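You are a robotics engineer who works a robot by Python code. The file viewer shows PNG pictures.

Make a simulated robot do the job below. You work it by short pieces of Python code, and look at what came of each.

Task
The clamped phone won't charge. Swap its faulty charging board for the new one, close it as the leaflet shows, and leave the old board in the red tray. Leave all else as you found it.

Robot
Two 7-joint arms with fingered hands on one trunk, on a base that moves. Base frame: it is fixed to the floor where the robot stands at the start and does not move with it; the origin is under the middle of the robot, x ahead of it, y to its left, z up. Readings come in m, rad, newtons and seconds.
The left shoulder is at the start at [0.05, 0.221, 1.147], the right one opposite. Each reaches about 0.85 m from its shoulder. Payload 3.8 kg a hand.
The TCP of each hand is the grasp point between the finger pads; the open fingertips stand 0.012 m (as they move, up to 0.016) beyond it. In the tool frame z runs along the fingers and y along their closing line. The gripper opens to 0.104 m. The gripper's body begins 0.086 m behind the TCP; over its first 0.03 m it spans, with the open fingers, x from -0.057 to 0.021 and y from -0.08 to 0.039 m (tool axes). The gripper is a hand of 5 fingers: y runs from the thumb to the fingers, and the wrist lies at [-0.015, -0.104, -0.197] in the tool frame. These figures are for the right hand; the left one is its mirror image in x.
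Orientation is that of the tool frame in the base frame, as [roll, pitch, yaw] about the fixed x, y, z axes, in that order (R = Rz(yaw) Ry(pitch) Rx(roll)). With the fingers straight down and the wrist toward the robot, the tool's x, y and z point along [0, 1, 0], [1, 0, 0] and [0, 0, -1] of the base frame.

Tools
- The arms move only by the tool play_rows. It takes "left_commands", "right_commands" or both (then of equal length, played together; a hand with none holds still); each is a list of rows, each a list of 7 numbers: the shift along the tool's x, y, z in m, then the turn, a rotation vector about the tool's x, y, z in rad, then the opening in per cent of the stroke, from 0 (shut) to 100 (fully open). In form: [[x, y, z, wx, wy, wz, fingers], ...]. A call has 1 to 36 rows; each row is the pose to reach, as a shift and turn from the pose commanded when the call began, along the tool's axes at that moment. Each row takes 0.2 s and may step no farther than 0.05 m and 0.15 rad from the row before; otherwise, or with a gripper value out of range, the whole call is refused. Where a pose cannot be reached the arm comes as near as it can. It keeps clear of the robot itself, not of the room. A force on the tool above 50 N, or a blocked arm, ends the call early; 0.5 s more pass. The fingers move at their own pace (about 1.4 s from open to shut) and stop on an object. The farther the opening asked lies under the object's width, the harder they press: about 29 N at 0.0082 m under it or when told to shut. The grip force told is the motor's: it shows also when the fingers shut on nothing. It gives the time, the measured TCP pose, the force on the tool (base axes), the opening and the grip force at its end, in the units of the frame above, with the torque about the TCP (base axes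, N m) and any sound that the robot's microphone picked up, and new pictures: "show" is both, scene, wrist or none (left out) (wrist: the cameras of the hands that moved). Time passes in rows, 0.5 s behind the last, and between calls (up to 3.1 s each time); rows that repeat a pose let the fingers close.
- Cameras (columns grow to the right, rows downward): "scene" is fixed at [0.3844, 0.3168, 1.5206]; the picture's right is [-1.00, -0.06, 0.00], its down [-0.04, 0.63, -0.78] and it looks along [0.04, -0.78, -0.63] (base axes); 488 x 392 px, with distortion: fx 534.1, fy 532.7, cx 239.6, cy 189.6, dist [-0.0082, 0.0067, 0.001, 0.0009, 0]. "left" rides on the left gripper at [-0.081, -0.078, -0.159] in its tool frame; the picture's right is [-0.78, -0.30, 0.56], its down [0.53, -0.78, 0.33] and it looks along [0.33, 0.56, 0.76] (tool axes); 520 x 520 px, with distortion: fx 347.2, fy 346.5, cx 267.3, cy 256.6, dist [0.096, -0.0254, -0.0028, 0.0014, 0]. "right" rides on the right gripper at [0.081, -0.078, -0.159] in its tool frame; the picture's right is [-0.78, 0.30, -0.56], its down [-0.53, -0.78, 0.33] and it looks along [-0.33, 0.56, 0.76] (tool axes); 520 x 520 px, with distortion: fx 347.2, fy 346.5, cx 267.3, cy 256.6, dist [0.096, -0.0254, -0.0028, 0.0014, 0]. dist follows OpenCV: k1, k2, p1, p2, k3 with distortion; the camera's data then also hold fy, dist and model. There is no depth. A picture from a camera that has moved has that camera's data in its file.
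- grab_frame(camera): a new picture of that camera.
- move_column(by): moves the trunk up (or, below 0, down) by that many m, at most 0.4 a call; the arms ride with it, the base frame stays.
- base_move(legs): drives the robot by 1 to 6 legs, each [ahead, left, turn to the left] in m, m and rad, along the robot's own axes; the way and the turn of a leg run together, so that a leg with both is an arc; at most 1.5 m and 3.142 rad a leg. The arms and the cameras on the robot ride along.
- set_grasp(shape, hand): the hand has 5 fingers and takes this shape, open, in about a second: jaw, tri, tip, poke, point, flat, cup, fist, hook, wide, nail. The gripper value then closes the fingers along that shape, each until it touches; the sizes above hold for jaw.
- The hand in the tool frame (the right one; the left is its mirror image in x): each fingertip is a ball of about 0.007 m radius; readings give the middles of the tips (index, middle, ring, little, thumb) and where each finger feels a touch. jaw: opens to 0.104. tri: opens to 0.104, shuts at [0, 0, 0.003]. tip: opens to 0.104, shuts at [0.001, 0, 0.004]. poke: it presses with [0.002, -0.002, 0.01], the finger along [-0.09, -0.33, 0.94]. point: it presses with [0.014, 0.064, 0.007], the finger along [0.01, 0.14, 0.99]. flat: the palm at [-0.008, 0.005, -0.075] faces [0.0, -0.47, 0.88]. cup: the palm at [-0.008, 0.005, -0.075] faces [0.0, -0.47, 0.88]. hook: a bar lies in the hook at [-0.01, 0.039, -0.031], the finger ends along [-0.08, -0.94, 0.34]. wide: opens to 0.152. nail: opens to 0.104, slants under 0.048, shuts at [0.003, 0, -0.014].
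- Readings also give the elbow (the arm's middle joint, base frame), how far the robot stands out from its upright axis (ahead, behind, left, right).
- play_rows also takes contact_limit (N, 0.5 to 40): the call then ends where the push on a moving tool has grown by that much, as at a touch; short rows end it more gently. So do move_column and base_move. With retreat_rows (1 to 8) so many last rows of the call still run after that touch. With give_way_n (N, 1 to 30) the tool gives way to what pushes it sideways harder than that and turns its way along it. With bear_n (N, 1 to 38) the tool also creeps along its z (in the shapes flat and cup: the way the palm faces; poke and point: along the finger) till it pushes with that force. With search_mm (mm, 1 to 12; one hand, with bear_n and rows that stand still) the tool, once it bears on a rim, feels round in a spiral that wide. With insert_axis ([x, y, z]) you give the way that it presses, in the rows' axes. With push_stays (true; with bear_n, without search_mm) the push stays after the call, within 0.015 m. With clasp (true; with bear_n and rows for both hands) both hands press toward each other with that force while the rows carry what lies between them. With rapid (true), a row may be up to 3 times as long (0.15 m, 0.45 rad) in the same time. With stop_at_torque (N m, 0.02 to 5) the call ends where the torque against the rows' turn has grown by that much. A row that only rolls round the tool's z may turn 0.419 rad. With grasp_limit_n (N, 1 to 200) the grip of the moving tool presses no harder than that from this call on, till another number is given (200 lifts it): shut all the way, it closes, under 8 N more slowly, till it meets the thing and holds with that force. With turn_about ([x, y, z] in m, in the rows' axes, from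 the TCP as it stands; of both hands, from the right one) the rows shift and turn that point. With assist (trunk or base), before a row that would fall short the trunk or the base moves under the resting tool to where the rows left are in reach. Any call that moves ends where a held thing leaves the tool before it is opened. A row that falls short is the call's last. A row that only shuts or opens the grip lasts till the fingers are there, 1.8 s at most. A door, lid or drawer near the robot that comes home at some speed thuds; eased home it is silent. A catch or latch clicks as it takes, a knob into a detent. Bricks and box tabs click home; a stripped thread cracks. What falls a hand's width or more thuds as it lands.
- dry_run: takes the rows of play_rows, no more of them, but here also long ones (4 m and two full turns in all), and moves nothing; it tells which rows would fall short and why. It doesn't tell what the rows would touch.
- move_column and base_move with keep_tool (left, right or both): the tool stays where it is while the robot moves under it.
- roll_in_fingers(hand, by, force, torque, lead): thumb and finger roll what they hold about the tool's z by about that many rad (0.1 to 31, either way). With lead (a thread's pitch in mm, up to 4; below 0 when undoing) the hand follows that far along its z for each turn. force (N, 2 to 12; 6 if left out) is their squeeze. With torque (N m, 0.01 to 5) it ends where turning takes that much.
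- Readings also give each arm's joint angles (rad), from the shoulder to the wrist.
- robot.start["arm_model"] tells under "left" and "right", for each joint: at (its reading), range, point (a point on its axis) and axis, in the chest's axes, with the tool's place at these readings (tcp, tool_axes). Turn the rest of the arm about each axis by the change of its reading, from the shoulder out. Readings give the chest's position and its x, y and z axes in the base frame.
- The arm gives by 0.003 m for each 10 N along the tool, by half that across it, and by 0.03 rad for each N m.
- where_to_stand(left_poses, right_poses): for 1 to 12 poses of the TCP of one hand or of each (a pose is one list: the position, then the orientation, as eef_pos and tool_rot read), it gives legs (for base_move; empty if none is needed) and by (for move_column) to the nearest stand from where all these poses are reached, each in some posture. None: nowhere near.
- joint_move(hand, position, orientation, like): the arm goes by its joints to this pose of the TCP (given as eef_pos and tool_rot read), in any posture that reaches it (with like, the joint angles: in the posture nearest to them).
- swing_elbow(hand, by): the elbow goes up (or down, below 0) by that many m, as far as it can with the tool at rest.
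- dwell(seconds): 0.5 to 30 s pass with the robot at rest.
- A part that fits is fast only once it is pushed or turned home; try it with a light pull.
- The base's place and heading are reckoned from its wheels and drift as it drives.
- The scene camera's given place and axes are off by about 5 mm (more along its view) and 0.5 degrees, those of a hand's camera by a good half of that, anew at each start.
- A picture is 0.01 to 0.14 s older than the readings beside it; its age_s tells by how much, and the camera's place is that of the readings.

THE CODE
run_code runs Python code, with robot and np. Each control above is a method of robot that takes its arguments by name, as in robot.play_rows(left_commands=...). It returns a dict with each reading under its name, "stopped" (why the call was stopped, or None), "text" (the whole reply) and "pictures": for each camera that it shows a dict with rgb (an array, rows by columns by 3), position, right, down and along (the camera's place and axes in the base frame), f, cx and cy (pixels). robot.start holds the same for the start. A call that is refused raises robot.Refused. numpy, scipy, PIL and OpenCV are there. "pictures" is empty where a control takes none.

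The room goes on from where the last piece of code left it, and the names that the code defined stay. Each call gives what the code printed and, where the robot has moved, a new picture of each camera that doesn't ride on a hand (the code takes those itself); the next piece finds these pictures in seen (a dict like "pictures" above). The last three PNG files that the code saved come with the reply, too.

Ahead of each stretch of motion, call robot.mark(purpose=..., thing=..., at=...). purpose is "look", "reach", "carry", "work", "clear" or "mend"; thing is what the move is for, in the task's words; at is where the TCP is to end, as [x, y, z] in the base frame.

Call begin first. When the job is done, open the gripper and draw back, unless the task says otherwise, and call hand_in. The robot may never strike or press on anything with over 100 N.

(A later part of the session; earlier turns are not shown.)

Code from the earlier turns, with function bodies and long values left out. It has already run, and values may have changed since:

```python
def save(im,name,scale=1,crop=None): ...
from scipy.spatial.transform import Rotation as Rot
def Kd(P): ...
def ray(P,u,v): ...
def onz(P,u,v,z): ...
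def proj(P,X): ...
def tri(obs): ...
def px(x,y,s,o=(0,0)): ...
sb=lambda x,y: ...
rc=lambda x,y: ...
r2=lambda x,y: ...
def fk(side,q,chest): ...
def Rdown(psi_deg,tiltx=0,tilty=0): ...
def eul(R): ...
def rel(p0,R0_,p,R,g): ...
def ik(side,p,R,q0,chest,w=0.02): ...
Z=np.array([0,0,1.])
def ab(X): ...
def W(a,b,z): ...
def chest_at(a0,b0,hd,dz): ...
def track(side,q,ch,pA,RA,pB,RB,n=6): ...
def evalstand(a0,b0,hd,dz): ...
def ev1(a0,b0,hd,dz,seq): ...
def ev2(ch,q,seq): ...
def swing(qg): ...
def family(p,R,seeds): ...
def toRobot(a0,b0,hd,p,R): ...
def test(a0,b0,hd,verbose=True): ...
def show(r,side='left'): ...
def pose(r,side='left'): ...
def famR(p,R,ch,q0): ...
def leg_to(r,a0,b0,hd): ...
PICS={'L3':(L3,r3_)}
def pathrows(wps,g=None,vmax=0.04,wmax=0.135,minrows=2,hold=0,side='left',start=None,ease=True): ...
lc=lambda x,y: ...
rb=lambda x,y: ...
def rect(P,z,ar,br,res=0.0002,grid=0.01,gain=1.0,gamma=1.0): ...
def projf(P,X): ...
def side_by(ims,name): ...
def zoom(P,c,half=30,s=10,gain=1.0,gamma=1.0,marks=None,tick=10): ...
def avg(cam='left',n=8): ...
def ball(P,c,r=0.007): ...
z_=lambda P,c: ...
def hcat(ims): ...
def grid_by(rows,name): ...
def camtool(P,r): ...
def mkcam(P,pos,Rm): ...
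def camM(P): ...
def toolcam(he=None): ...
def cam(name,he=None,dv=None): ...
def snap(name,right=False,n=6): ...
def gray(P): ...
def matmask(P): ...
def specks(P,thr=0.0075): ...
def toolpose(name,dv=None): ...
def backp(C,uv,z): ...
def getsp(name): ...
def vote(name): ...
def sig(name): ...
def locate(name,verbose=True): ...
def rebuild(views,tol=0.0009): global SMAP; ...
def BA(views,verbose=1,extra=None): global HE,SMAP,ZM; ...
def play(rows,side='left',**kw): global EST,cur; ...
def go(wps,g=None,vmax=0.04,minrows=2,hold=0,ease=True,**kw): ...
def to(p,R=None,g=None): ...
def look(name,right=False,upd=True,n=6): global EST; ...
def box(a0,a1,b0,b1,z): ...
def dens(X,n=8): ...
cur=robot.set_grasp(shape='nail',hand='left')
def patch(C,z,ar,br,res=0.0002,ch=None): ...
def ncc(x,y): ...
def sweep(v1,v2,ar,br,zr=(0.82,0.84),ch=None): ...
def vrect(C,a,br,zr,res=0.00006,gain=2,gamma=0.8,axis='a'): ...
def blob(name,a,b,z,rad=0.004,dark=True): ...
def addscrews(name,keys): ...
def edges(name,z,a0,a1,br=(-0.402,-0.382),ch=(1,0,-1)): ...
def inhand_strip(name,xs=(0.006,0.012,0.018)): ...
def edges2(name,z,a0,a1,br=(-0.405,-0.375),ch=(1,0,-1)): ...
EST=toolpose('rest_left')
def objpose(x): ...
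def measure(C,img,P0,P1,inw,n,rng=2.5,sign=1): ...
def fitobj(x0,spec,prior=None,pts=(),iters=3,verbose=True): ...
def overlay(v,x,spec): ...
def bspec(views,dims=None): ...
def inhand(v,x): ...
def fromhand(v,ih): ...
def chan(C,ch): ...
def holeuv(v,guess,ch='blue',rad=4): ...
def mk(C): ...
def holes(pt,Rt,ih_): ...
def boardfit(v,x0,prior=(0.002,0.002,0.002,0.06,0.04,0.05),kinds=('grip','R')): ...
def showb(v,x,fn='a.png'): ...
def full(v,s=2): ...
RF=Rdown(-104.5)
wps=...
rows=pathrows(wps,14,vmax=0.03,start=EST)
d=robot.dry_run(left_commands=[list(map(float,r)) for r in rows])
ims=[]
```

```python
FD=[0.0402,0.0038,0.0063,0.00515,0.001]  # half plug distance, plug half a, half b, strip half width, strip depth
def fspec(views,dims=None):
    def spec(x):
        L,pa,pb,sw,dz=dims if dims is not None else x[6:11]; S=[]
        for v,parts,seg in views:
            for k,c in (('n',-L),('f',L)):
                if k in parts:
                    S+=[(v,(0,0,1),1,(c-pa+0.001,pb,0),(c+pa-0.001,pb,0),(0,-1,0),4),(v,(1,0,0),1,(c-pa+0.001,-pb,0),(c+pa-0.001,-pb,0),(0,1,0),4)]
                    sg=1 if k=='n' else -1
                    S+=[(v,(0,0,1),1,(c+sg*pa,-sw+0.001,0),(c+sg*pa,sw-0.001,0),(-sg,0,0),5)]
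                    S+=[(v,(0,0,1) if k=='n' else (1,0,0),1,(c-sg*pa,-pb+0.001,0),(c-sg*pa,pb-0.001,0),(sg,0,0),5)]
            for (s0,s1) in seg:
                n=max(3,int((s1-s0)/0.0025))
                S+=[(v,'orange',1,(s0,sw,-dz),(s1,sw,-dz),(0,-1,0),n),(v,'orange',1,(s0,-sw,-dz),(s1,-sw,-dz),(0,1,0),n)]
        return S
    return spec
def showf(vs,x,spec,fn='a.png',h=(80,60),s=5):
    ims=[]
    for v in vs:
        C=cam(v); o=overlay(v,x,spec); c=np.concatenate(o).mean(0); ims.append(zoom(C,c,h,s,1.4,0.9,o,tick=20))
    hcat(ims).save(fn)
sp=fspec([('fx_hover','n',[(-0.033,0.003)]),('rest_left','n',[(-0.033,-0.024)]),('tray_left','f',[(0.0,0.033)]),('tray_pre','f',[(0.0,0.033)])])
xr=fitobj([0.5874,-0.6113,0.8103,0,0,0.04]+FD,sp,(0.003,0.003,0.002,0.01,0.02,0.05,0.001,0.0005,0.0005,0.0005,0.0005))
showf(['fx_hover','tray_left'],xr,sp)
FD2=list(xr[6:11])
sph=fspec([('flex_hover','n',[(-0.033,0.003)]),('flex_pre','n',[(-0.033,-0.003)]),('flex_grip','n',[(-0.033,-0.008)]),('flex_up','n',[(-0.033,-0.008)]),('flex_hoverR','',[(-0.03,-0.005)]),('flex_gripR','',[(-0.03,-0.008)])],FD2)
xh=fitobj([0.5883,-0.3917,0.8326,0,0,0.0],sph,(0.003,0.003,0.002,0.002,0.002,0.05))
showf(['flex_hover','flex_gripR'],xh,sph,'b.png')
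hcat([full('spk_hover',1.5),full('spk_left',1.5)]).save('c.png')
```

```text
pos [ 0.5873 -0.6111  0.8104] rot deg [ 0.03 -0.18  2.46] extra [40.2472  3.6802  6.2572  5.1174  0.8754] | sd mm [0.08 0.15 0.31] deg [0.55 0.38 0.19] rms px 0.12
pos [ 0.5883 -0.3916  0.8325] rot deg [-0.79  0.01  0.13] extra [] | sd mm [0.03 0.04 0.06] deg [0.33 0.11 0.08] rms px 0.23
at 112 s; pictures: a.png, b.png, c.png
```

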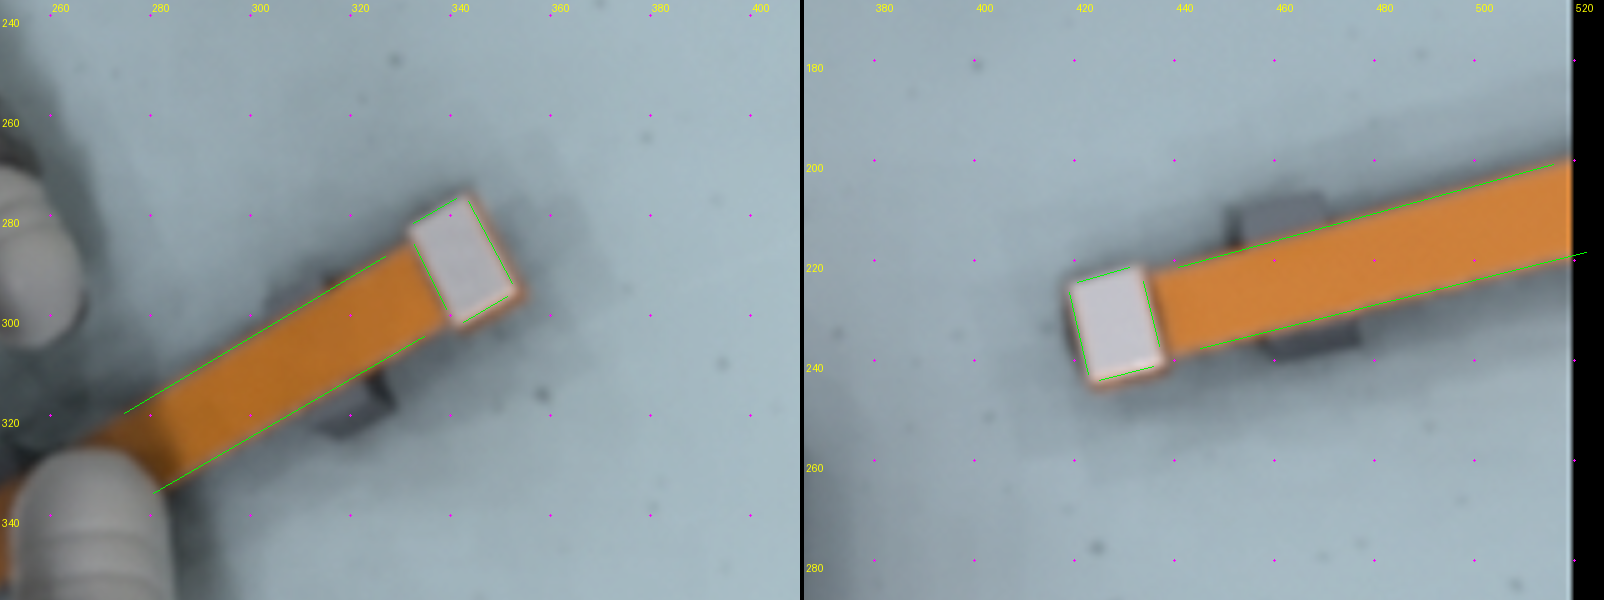

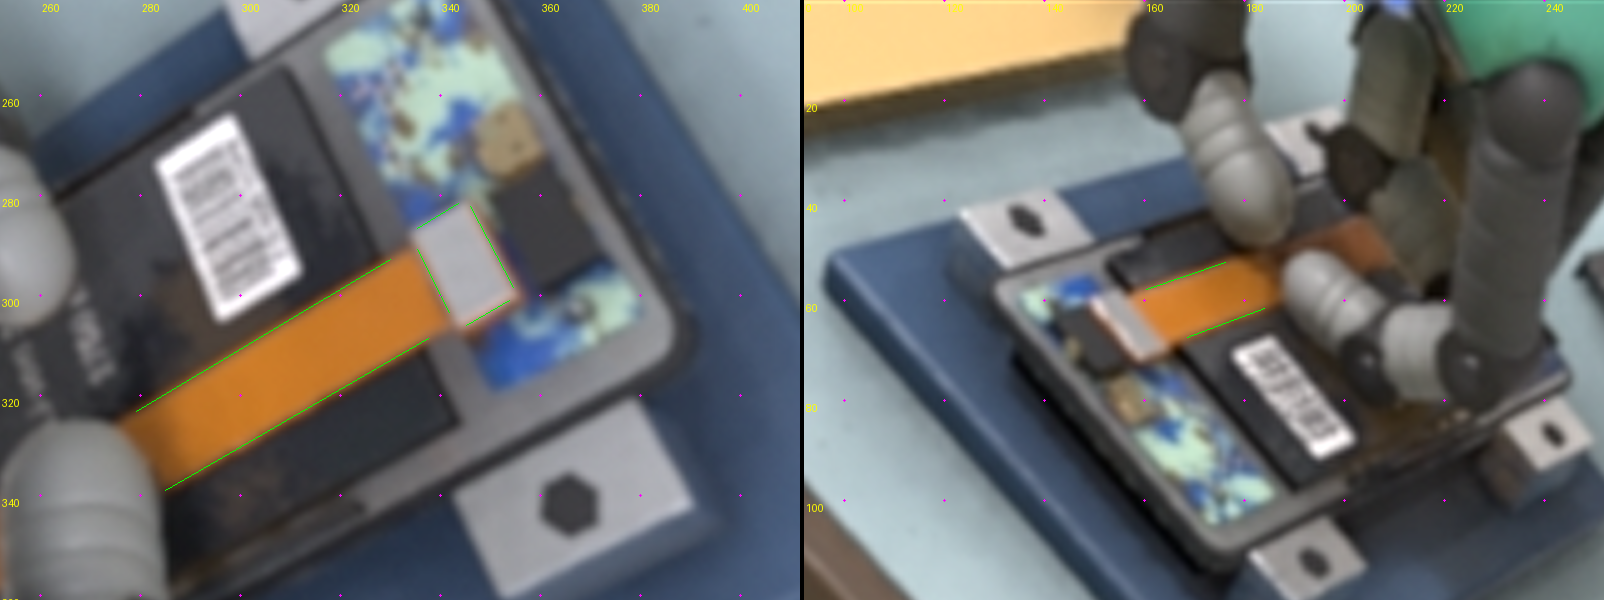

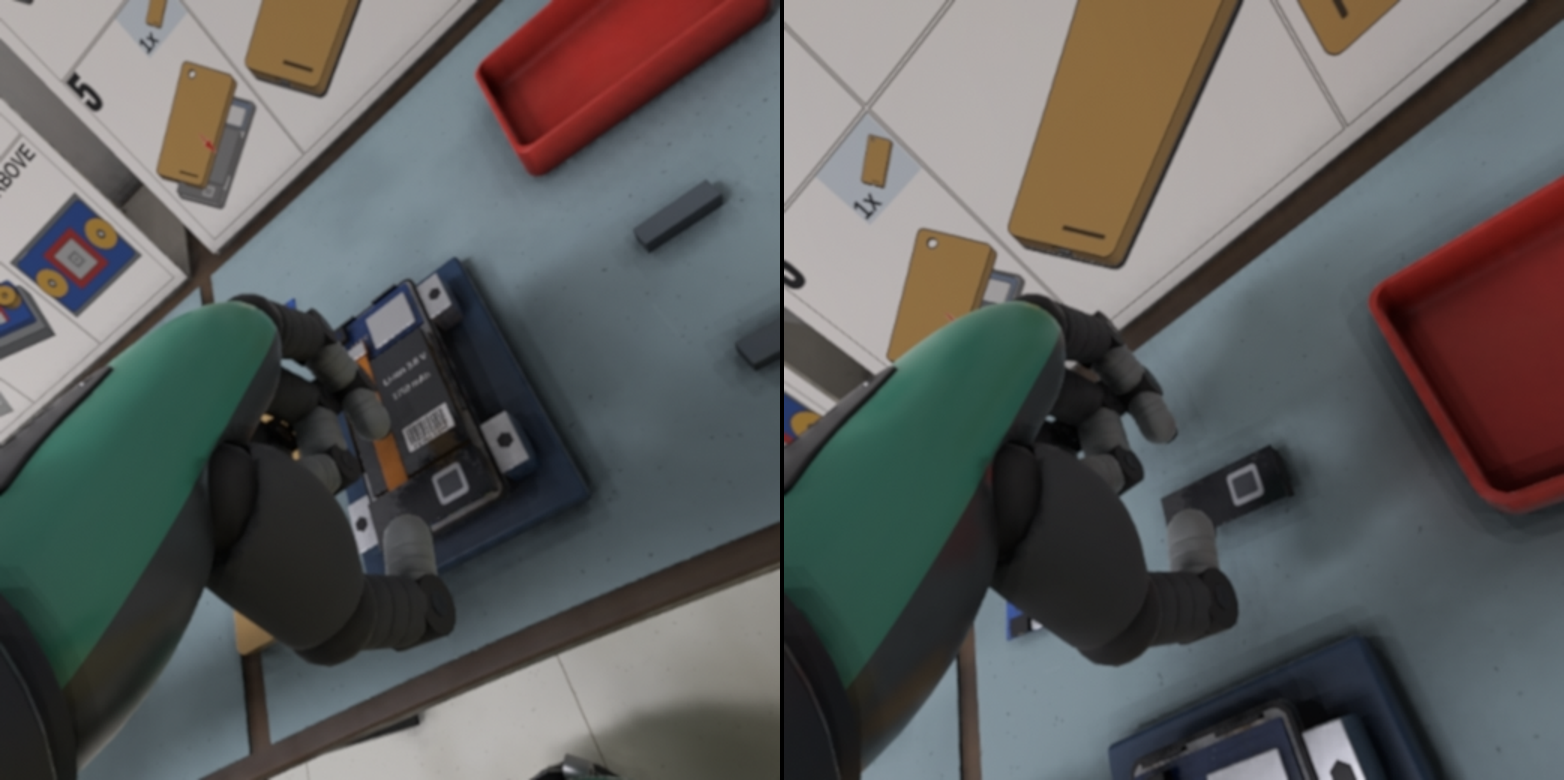

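```python
RF=Rdown(-106.8+2.46)
pg=W(0.5893,-0.6123,0.8016)
r=go([(pg+0.006*Z,RF),(pg,RF)],vmax=0.005,contact_limit=3)
C=look('fx_low')
zoom(C,(285,305),(80,60),6,1.4,0.9,tick=20).save('a.png')
print(cur.get('left_touch'),cur['left_fingertips'])
```

```text
t 113.5 stopped None | ab [ 0.5892 -0.6133  0.8029] psi -104.21 z-axis [-0.003  0.    -1.   ] | F [-0.9, 0.2, -0.1] M [0.03, -0.01, 0.01] | w 0.0134 gf 0.1
fx_low n 19 of 94 rms 0.31 TCP [ 0.5888 -0.6135  0.8029] psi -104.28 zax [-0.0038 -0.0008] dv [-0.0003  0.0002  0.      0.0002 -0.0006 -0.0001] sd [0.0001 0.     0.0001]
   true-EST [-0.5338 -1.191   1.3181] mm [0.02 0.22 0.06] deg
None [[-0.0034, 0.0134, -0.013], [0.008, -0.0041, -0.047], [0.0244, -0.0065, -0.0555], [0.0376, -0.0078, -0.0623], [-0.0023, -0.0149, -0.0155]]
at 114 s; pictures: scene, a.png
```

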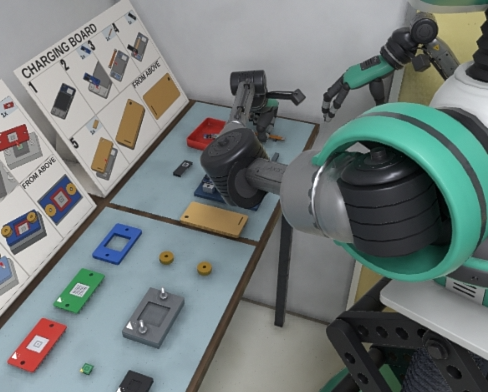

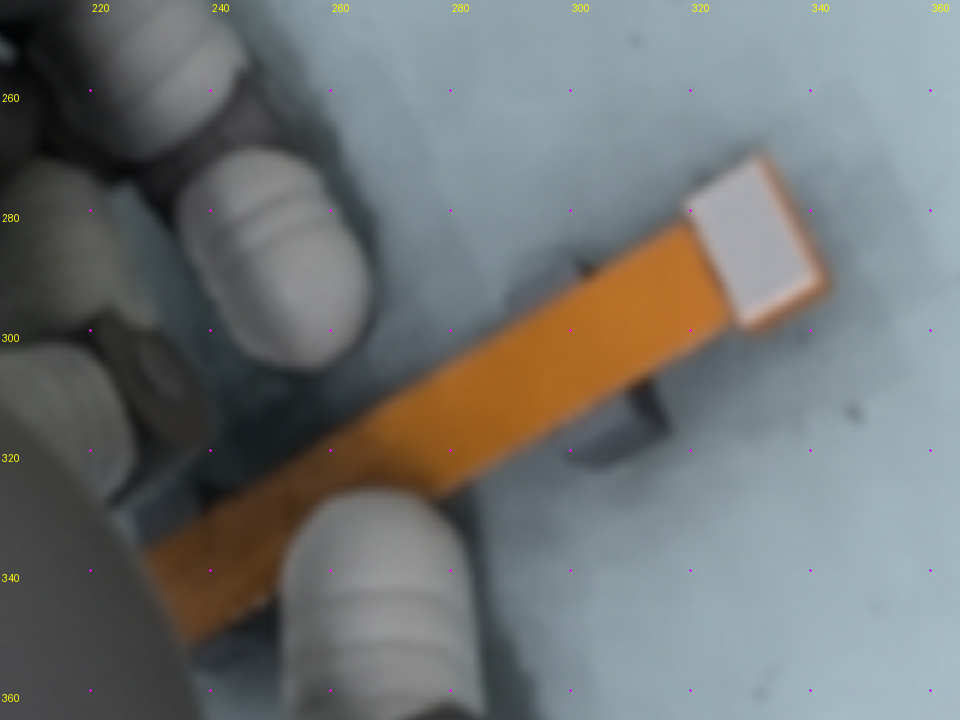

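```python
sp1=fspec([('fx_low','n',[(-0.033,-0.008)]),('fx_hover','n',[(-0.033,0.003)])],FD2)
x=fitobj(xr[:6],sp1,(0.003,0.003,0.002,0.002,0.002,0.05))
pg=W(0.5890,-0.6126,0.8014)
r=play([to(pg,RF),to(pg,RF)],contact_limit=3)
C=look('fx_low2')
sp1=fspec([('fx_low2','n',[(-0.033,-0.008)]),('fx_hover','n',[(-0.033,0.003)])],FD2)
x=fitobj(xr[:6],sp1,(0.003,0.003,0.002,0.002,0.002,0.05))
```

```text
pos [ 0.5875 -0.6114  0.8096] rot deg [ 0.02 -0.16  2.47] extra [] | sd mm [0.14 0.24 0.5 ] deg [0.11 0.12 0.1 ] rms px 0.14
t 114.1 stopped None | ab [ 0.5908 -0.6125  0.8007] psi -104.27 z-axis [ 0.005  0.003 -1.   ] | F [-0.1, 0.2, -0.3] M [-0.01, 0.01, 0.0] | w 0.0134 gf 0.1
fx_low2 n 17 of 92 rms 0.33 TCP [ 0.5897 -0.6122  0.8015] psi -104.29 zax [0.0041 0.0021] dv [-0.001   0.0002  0.0005  0.0004  0.0001  0.0006] sd [0.0001 0.     0.0001]
   true-EST [0.7449 0.3867 0.0992] mm [ 0.05 -0.26  0.05] deg
pos [ 0.5875 -0.6114  0.8097] rot deg [ 0.03 -0.16  2.48] extra [] | sd mm [0.13 0.22 0.46] deg [0.11 0.12 0.1 ] rms px 0.14
at 114 s; pictures: scene
```

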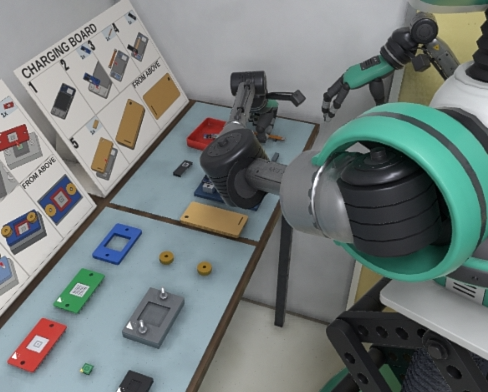

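```python
pg=EST[0]-0.0005*Z
r=play([to(pg),to(pg,g=0),to(pg,g=0)],grasp_limit_n=5)
print(cur.get('left_touch'),cur['left_fingertips'])
C=look('fx_grip')
sp1=fspec([('fx_grip','n',[(-0.033,-0.008)])],FD2)
xg=fitobj(x[:6],sp1,(0.003,0.003,0.001,0.05,0.02,0.05))
showf(['fx_low2','fx_grip'],xg,sp1)
```

```text
t 115.8 stopped None | ab [ 0.5906 -0.6125  0.801 ] psi -104.27 z-axis [ 0.005  0.001 -1.   ] | F [-0.7, 0.0, -0.5] M [0.04, 0.0, -0.01] | w 0.0034 gf 5.4
[[-0.0024, 0.0016, -0.0086], None, None, None, [-0.0047, -0.0067, -0.0081]] [[-0.0039, 0.0078, -0.0136], [0.0087, -0.004, -0.0539], [0.0245, -0.0072, -0.0625], [0.0361, -0.008, -0.0676], [-0.0027, -0.0119, -0.0165]]
fx_grip n 19 of 89 rms 0.32 TCP [ 0.5895 -0.6123  0.8019] psi -104.29 zax [0.0043 0.0011] dv [-0.001   0.0002  0.0006  0.0003 -0.0003  0.0006] sd [0.0001 0.     0.0001]
   true-EST [-0.227  -0.0554  0.8917] mm [-0.06  0.01  0.  ] deg
pos [ 0.5873 -0.6109  0.8087] rot deg [0.49 0.24 2.42] extra [] | sd mm [0.33 0.54 1.12] deg [0.91 0.88 0.46] rms px 0.09
Traceback (most recent call last):
  File "code99", line 7, in <module>
    showf(['fx_low2','fx_grip'],xg,sp1)
    ~~~~~^^^^^^^^^^^^^^^^^^^^^^^^^^^^^^
  File "code96", line 20, in showf
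    C=cam(v); o=overlay(v,x,spec); c=np.concatenate(o).mean(0); ims.append(zoom(C,c,h,s,1.4,0.9,o,tick=20))
                                     ~~~~~~~~~~~~~~^^^
ValueError: need at least one array to concatenate
at 116 s; pictures: scene
```

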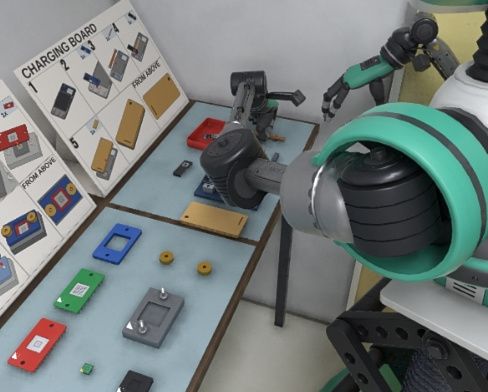

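```python
robot.mark(purpose='carry',thing='flex cable, to its sockets in the phone',at=list(map(float,W(0.5905,-0.3929,0.8245))))
p0=EST[0].copy()
r=play([to(p0+0.003*Z),to(p0+0.009*Z),to(p0+0.015*Z)])
print(cur.get('left_touch'))
C=look('fx_up')
ihf=inhand('fx_grip',np.r_[0.5875,-0.6112,0.8099,0,0,np.radians(2.45)])
sp1=fspec([('fx_up','n',[(-0.033,-0.008),(0.012,0.020)])],FD2)
x0=fromhand('fx_up',ihf); print(x0)
xu=fitobj(x0,sp1,(0.002,0.002,0.0007,0.05,0.03,0.05))
hcat([zoom(cam('fx_grip'),(285,305),(80,60),5,1.4,0.9,tick=20),zoom(C,(285,305),(80,60),5,1.4,0.9,overlay('fx_up',xu,sp1),tick=20)]).save('a.png')
```

```text
t 116.9 stopped None | ab [ 0.5896 -0.6122  0.8161] psi -104.27 z-axis [ 0.005  0.001 -1.   ] | F [0.1, -0.6, 0.2] M [0.0, 0.01, 0.06] | w 0.0021 gf 5.0
[[-0.0018, -0.0002, -0.0092], None, None, None, [-0.0046, -0.0093, -0.0089]]
fx_up n 23 of 98 rms 0.29 TCP [ 0.5889 -0.6127  0.816 ] psi -104.30 zax [0.0049 0.0014] dv [-0.0007  0.     -0.0003  0.0013 -0.0011 -0.0009] sd [0.0001 0.     0.0001]
   true-EST [-0.6177 -0.4177 -0.9011] mm [ 0.01 -0.03 -0.01] deg
[ 0.5869 -0.6116  0.824   0.0003 -0.0005  0.0426]
pos [ 0.5865 -0.6097  0.8231] rot deg [ 0.24 -0.46  1.07] extra [] | sd mm [0.35 0.5  1.07] deg [0.94 1.07 0.52] rms px 0.15
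at 117 s; pictures: scene, a.png
```

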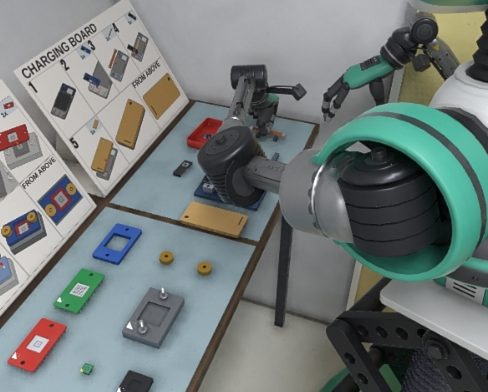

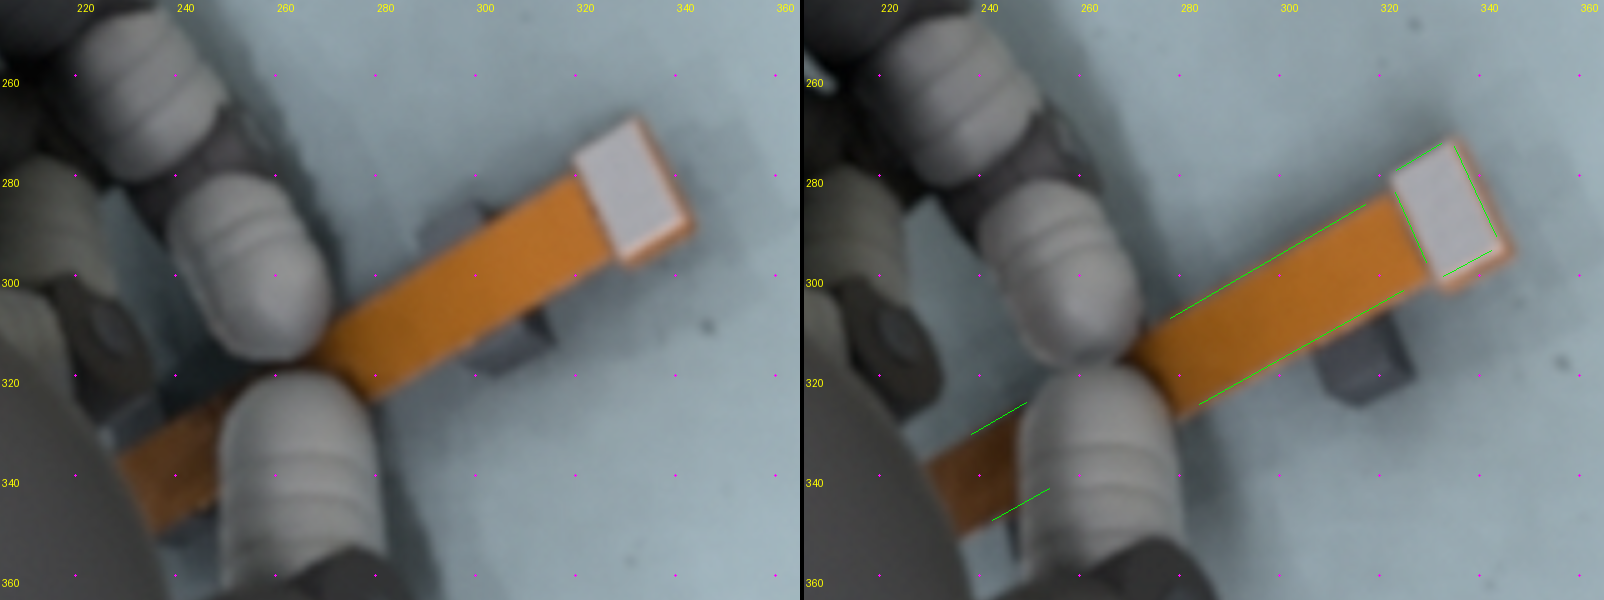

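```python
RF2=Rdown(-105.3)
wps=[(W(0.5895,-0.570,0.828),RF),(W(0.5905,-0.47,0.839),RF2),(W(0.5907,-0.402,0.838),RF2),(W(0.5907,-0.3946,0.8325),RF2)]
r=go(wps,vmax=0.025)
print(cur.get('left_touch'),cur['left_fingertips'])
C=look('fx_hov2',right=True)
ihf=inhand('fx_up',xu)
x0=fromhand('fx_hov2',ihf); print(x0)
sp1=fspec([('fx_hov2','n',[(-0.033,-0.008)]),('fx_hov2R','',[(-0.033,-0.01)])],FD2)
xv=fitobj(x0,sp1,(0.002,0.002,0.002,0.05,0.03,0.05))
hcat([zoom(C,(285,305),(80,60),5,1.4,0.9,overlay('fx_hov2',xv,sp1),tick=20),zoom(cam('fx_hov2R'),(180,55),(50,45),7,1.4,0.9,overlay('fx_hov2R',xv,sp1),tick=20)]).save('a.png')
```

```text
t 119.5 stopped None | ab [ 0.5916 -0.3941  0.8313] psi -105.18 z-axis [-0.004 -0.005 -1.   ] | F [-0.1, -0.1, 0.1] M [-0.03, 0.02, 0.02] | w 0.0 gf 5.3
[[-0.0025, -0.0021, -0.0104], None, None, None, [-0.0044, -0.0069, -0.0109]] [[-0.004, 0.0039, -0.0143], [0.0084, -0.003, -0.0572], [0.0251, -0.0049, -0.0634], [0.0363, -0.0065, -0.0691], [-0.0032, -0.0088, -0.0163]]
fx_hov2 n 64 of 104 rms 0.17 TCP [ 0.5919 -0.3937  0.832 ] psi -105.19 zax [-0.0037 -0.0065] dv [ 0.0001  0.0001  0.0007 -0.0011  0.0001 -0.0005] sd [0.     0.     0.0001]
   true-EST [ 1.2433  0.9465 -0.4659] mm [-0.29  0.31  0.11] deg
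[ 0.5896 -0.3906  0.8392 -0.0036  0.0006  0.003 ]
pos [ 0.5886 -0.3876  0.8413] rot deg [-3.8  -1.26  0.49] extra [] | sd mm [0.06 0.14 0.3 ] deg [0.73 0.67 0.29] rms px 0.27
at 119 s; pictures: scene, a.png
```

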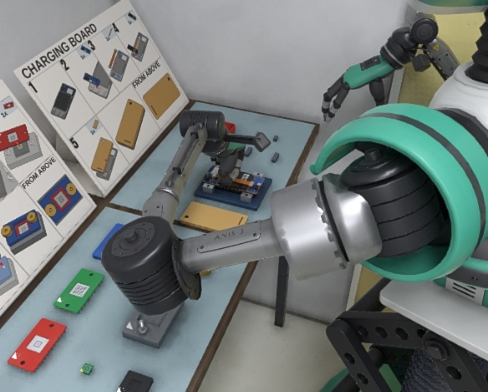

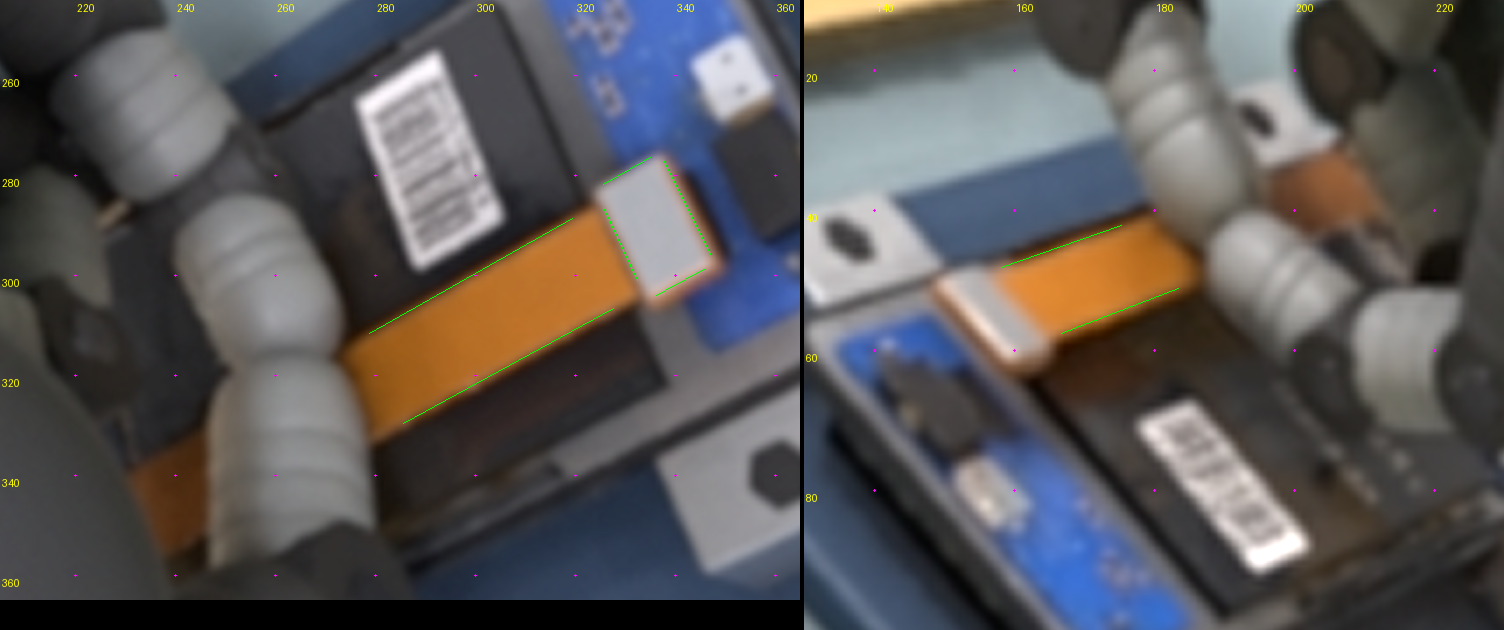

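```python
ihf=inhand('fx_hov2',xv); print(ihf[0])
Rn=Rot.from_rotvec(np.radians(-0.3)*Z).as_matrix()@EST[1]
pt=W(0.5883,-0.3916,0.8372)-Rn@ihf[0]; print(ab(pt))
r=go([(pt,Rn)],vmax=0.003,minrows=3,contact_limit=2.5)
print(cur.get('left_touch'),cur['left_fingertips'])
def flexlook(v,x0,prior=(0.002,0.002,0.002,0.05,0.03,0.05),segL=(-0.033,-0.008),segR=(-0.033,-0.01),show_=True):
    sp1=fspec([(v,'n',[segL]),(v+'R','',[segR])],FD2)
    x=fitobj(x0,sp1,prior); p,R=objpose(x)
    print('near plug',ab(p+R@[-FD2[0],0,0]),'far plug',ab(p+R@[FD2[0],0,0]),'in hand',inhand(v,x)[0])
    if show_:
        C=cam(v); c=projf(C,p+R@[-0.015,0,0])[0]; C2=cam(v+'R')
        hcat([zoom(C,c,(80,60),5,1.4,0.9,overlay(v,x,sp1),tick=20),zoom(C2,(180,55),(50,45),7,1.4,0.9,overlay(v+'R',x,sp1),tick=20)]).save('a.png')
    return x
C=look('fx_hov3',right=True)
xv=flexlook('fx_hov3',fromhand('fx_hov3',ihf))
```

```text
[-0.0032 -0.0061 -0.0093]
[ 0.5916 -0.3977  0.828 ]
t 120.6 stopped None | ab [ 0.5924 -0.3984  0.8276] psi -105.75 z-axis [-0.006 -0.005 -1.   ] | F [-0.8, -0.2, -0.7] M [-0.03, 0.01, -0.04] | w 0.0 gf 4.9
None [[-0.005, 0.0041, -0.0141], [0.0084, -0.003, -0.0572], [0.0251, -0.0049, -0.0634], [0.0363, -0.0065, -0.0691], [-0.002, -0.0068, -0.0158]]
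fx_hov3 n 63 of 108 rms 0.20 TCP [ 0.5911 -0.3979  0.8282] psi -105.65 zax [-0.0047 -0.0058] dv [-0.0006  0.0008  0.0002 -0.0001 -0.0012  0.0006] sd [0.     0.     0.0001]
   true-EST [-0.4749 -0.2261  0.2059] mm [ 0.05  0.04 -0.16] deg
pos [ 0.5878 -0.3916  0.8374] rot deg [-3.74 -0.85 -3.81] extra [] | sd mm [0.07 0.1  0.22] deg [0.67 0.55 0.24] rms px 0.20
near plug [ 0.5477 -0.3889  0.8367] far plug [ 0.628  -0.3942  0.8381] in hand [-0.0032 -0.0064 -0.0093]
at 121 s; pictures: scene, a.png
```

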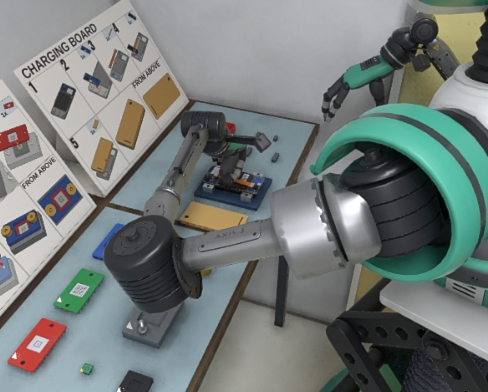

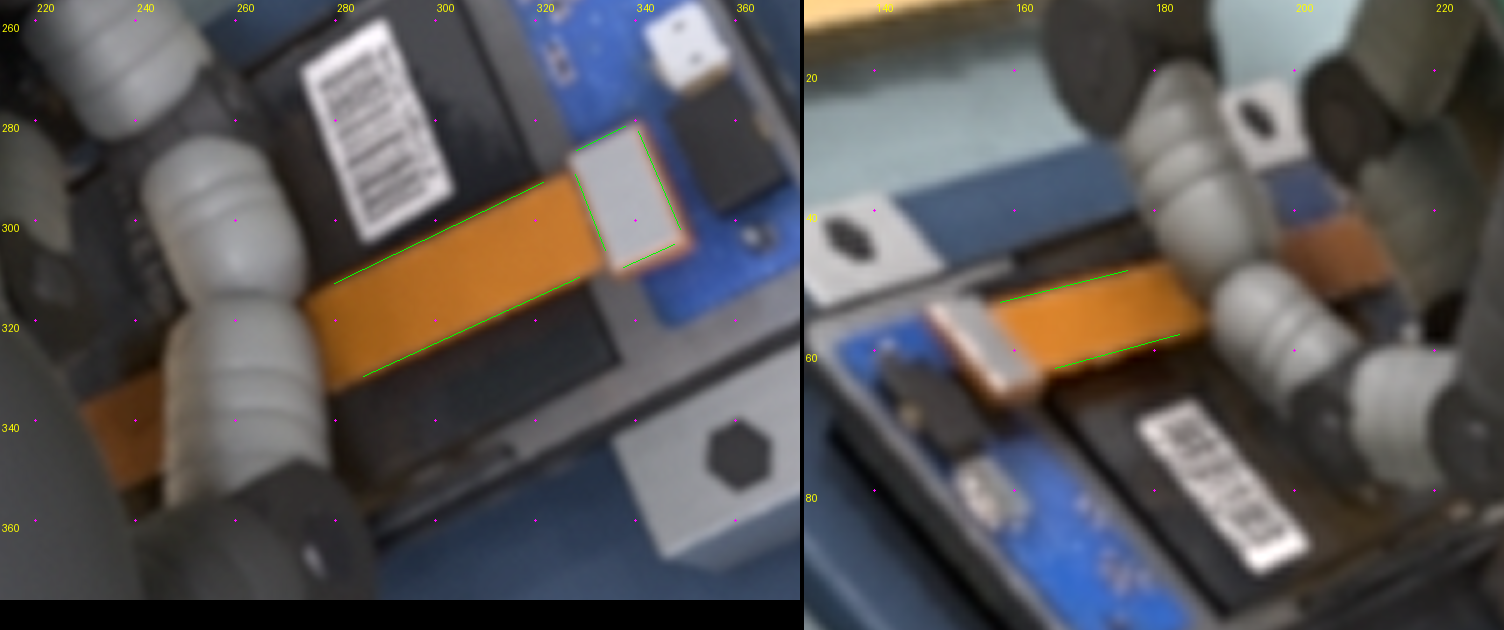

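```python
ihf=inhand('fx_hov3',xv)
Rn=Rot.from_rotvec(np.radians(3.94)*Z).as_matrix()@EST[1]
pt=W(0.5883,-0.3916,0.8358)-Rn@ihf[0]; print(ab(pt))
r=go([(pt,Rn)],vmax=0.003,minrows=3,contact_limit=2.5)
print(cur.get('left_touch'),cur['left_fingertips'])
C=look('fx_hov4',right=True)
xv=flexlook('fx_hov4',fromhand('fx_hov4',ihf))
```

```text
[ 0.592  -0.3977  0.8266]
t 121.5 stopped None | ab [ 0.5922 -0.3983  0.8261] psi -101.97 z-axis [-0.001 -0.005 -1.   ] | F [-1.0, 0.6, 0.2] M [0.01, -0.01, -0.03] | w 0.0 gf 4.9
None [[-0.005, 0.0041, -0.0141], [0.0084, -0.003, -0.0572], [0.0251, -0.0049, -0.0634], [0.0363, -0.0065, -0.0691], [-0.002, -0.0068, -0.0158]]
fx_hov4 n 62 of 104 rms 0.16 TCP [ 0.5921 -0.398   0.8263] psi -101.98 zax [ 0.0009 -0.0029] dv [ 0.0004  0.0003  0.0003  0.0013 -0.0015 -0.0016] sd [0.     0.     0.0001]
   true-EST [ 0.1294 -0.2571 -0.2921] mm [ 0.09 -0.34 -0.27] deg
pos [ 0.5884 -0.3919  0.8354] rot deg [-3.87 -1.3  -0.29] extra [] | sd mm [0.07 0.11 0.25] deg [0.72 0.63 0.26] rms px 0.22
near plug [ 0.5482 -0.3918  0.8345] far plug [ 0.6287 -0.3921  0.8363] in hand [-0.0032 -0.0063 -0.0092]
at 122 s; pictures: scene, a.png
```

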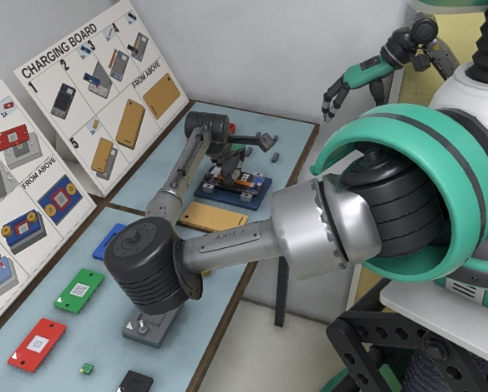

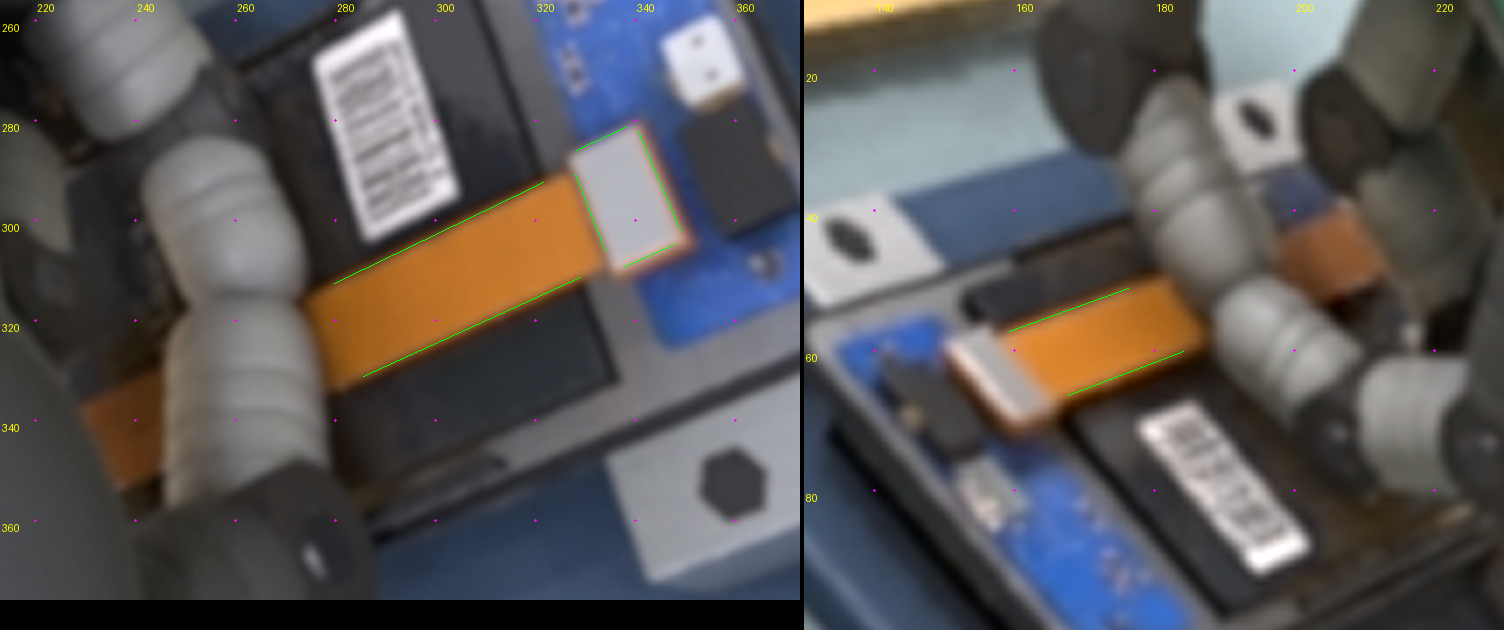

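```python
ihf=inhand('fx_hov4',xv)
Rn=Rot.from_rotvec(np.radians(0.35)*Z).as_matrix()@EST[1]
pt=W(0.5883,-0.3916,0.8326)-Rn@ihf[0]; print(ab(pt))
r=play([to(pt+0.0018*Z,Rn),to(pt+0.0008*Z,Rn),to(pt,Rn),to(pt,Rn)],contact_limit=6)
print(cur.get('left_touch'),cur['left_fingertips'])
C=look('fx_down',right=True)
xv=flexlook('fx_down',fromhand('fx_down',ihf))
```

```text
[ 0.5921 -0.3976  0.8234]
t 122.5 stopped None | ab [ 0.5926 -0.3984  0.8238] psi -101.12 z-axis [-0.001 -0.004 -1.   ] | F [-0.8, 0.5, 0.7] M [-0.01, 0.0, 0.0] | w 0.0 gf 4.5
None [[-0.0052, 0.0035, -0.0142], [0.0084, -0.003, -0.0572], [0.0251, -0.0049, -0.0634], [0.0363, -0.0065, -0.0691], [-0.002, -0.0068, -0.0158]]
fx_down n 68 of 104 rms 0.18 TCP [ 0.5921 -0.3984  0.8246] psi -101.20 zax [-0.001  -0.0046] dv [-0.0006  0.0001  0.0007  0.0001  0.0006 -0.0017] sd [0.     0.     0.0001]
   true-EST [ 0.0583 -0.7831  1.212 ] mm [-0.06  0.14  0.43] deg
pos [ 0.5883 -0.3923  0.8337] rot deg [-5.02 -0.76  0.34] extra [] | sd mm [0.07 0.11 0.24] deg [0.73 0.6  0.24] rms px 0.19
near plug [ 0.548  -0.3926  0.8332] far plug [ 0.6285 -0.3921  0.8343] in hand [-0.0032 -0.0064 -0.0091]
at 123 s; pictures: scene, a.png
```

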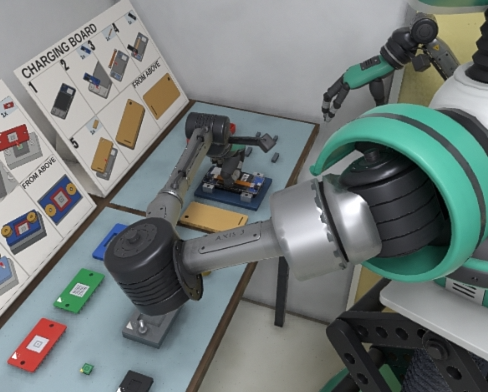

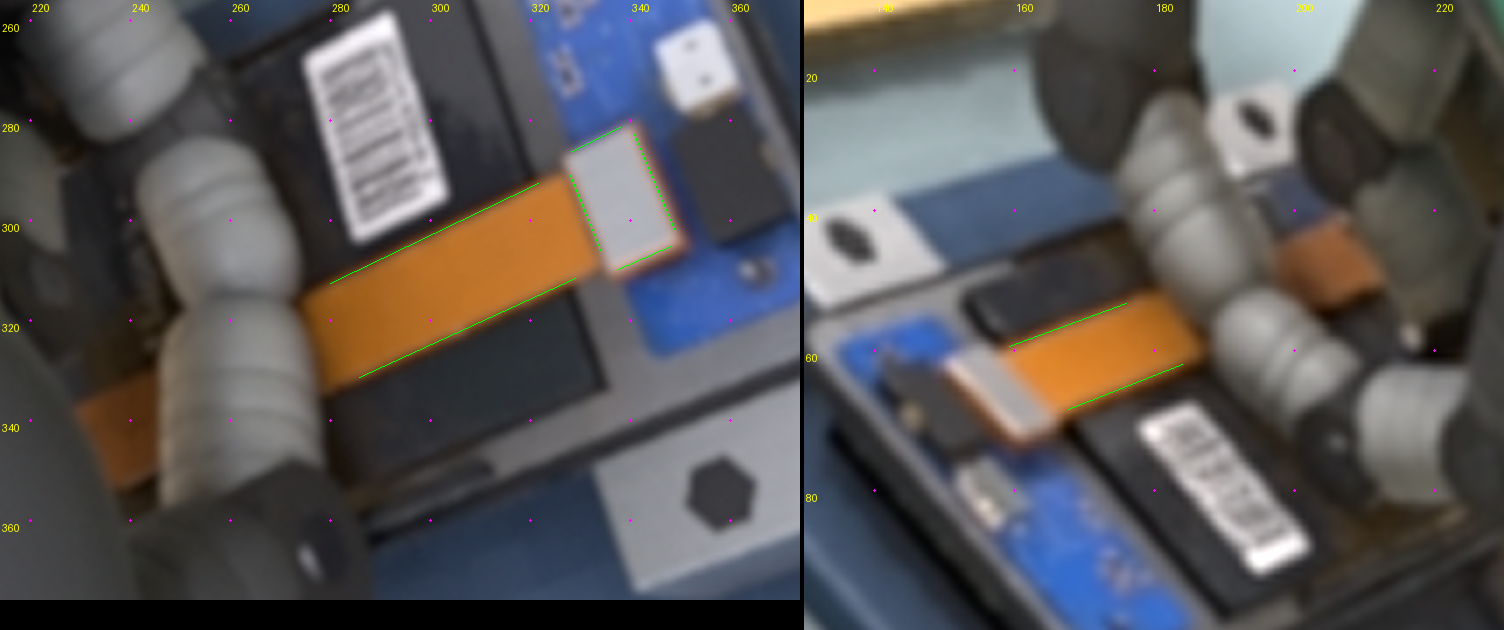

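```python
robot.mark(purpose='work',thing='flex cable, press into its sockets',at=list(map(float,W(0.5921,-0.3977,0.8232))))
p0=EST[0].copy()
r=play([to(p0+W(0,0.0007,0)),to(p0+W(0,0.0007,-0.001)),to(p0+W(0,0.0007,-0.002)),to(p0+W(0,0.0007,-0.002)),to(p0+W(0,0.0007,-0.002))],contact_limit=7)
print(cur.get('left_touch'),cur['left_fingertips'])
C=look('fx_down2',right=True)
xv=flexlook('fx_down2',fromhand('fx_down2',ihf))
```

```text
t 123.7 stopped None | ab [ 0.5921 -0.3982  0.824 ] psi -101.17 z-axis [ 0.003 -0.007 -1.   ] | F [0.3, -1.6, 4.1] M [0.0, 0.05, 0.04] | w 0.0 gf 5.1
[[-0.0043, 0.0016, -0.0101], None, None, None, None] [[-0.0042, 0.0029, -0.0152], [0.0084, -0.003, -0.0572], [0.0251, -0.0049, -0.0634], [0.0363, -0.0065, -0.0691], [-0.002, -0.0068, -0.0158]]
fx_down2 n 66 of 108 rms 0.19 TCP [ 0.5915 -0.3982  0.8248] psi -101.22 zax [-0.0003 -0.0075] dv [-0.0003 -0.0001  0.0003 -0.0003  0.0011 -0.0008] sd [0.     0.     0.0001]
   true-EST [-0.5664 -0.4565  2.1856] mm [-0.17  0.01 -0.02] deg
pos [ 0.5877 -0.3918  0.8338] rot deg [-5.05 -1.21  3.36] extra [] | sd mm [0.07 0.13 0.26] deg [0.72 0.63 0.27] rms px 0.19
near plug [ 0.5476 -0.3942  0.8331] far plug [ 0.6279 -0.3894  0.8345] in hand [-0.0032 -0.0066 -0.009 ]
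at 124 s; pictures: scene, a.png
```

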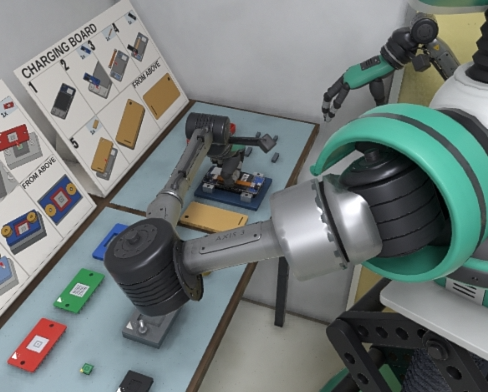

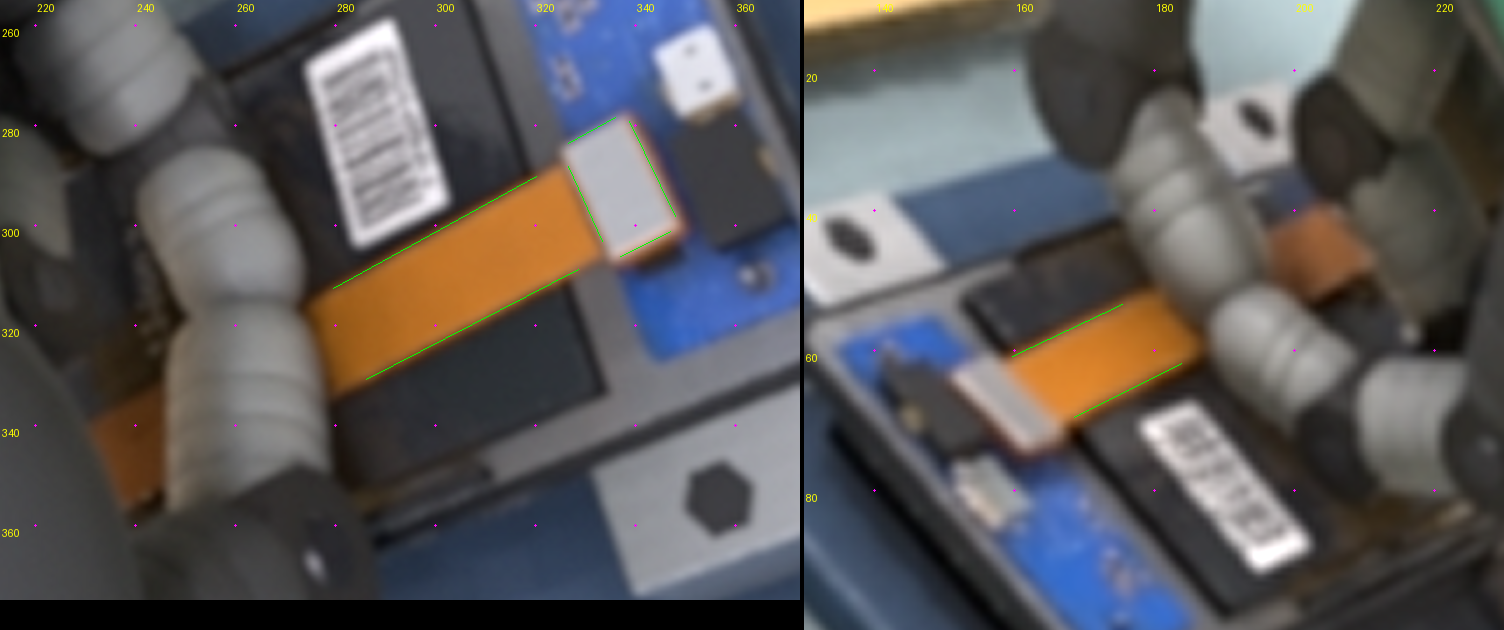

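```python
robot.mark(purpose='carry',thing='flex cable, line up over its sockets',at=list(map(float,W(0.5921,-0.398,0.825))))
p0=EST[0].copy()
r=play([to(p0+W(0,-0.0004,0.0018)),to(p0+W(0,-0.0004,0.0018))])
print(cur.get('left_touch'),cur['left_fingertips'])
C=look('fx_d3',right=True)
xv=flexlook('fx_d3',xv)
```

```text
t 124.4 stopped None | ab [ 0.5922 -0.3981  0.8241] psi -101.12 z-axis [ 0.001 -0.002 -1.   ] | F [0.4, 0.0, 1.3] M [0.04, -0.02, 0.02] | w 0.0 gf 4.8
None [[-0.0049, 0.003, -0.0141], [0.0084, -0.003, -0.0572], [0.0251, -0.0049, -0.0634], [0.0363, -0.0065, -0.0691], [-0.0034, -0.008, -0.0161]]
fx_d3 n 63 of 100 rms 0.16 TCP [ 0.5916 -0.3982  0.825 ] psi -101.24 zax [-0.0015 -0.0042] dv [-0.0009  0.0001  0.001  -0.0007  0.0012 -0.0022] sd [0.     0.     0.0001]
   true-EST [ 0.0574  0.378  -1.6337] mm [ 0.2   0.01 -0.02] deg
pos [ 0.5878 -0.3919  0.8338] rot deg [-4.27 -0.87  3.  ] extra [] | sd mm [0.07 0.13 0.27] deg [0.71 0.65 0.27] rms px 0.19
near plug [ 0.5476 -0.3941  0.8333] far plug [ 0.628  -0.3898  0.8344] in hand [-0.0032 -0.0066 -0.0088]
at 124 s; pictures: scene, a.png
```

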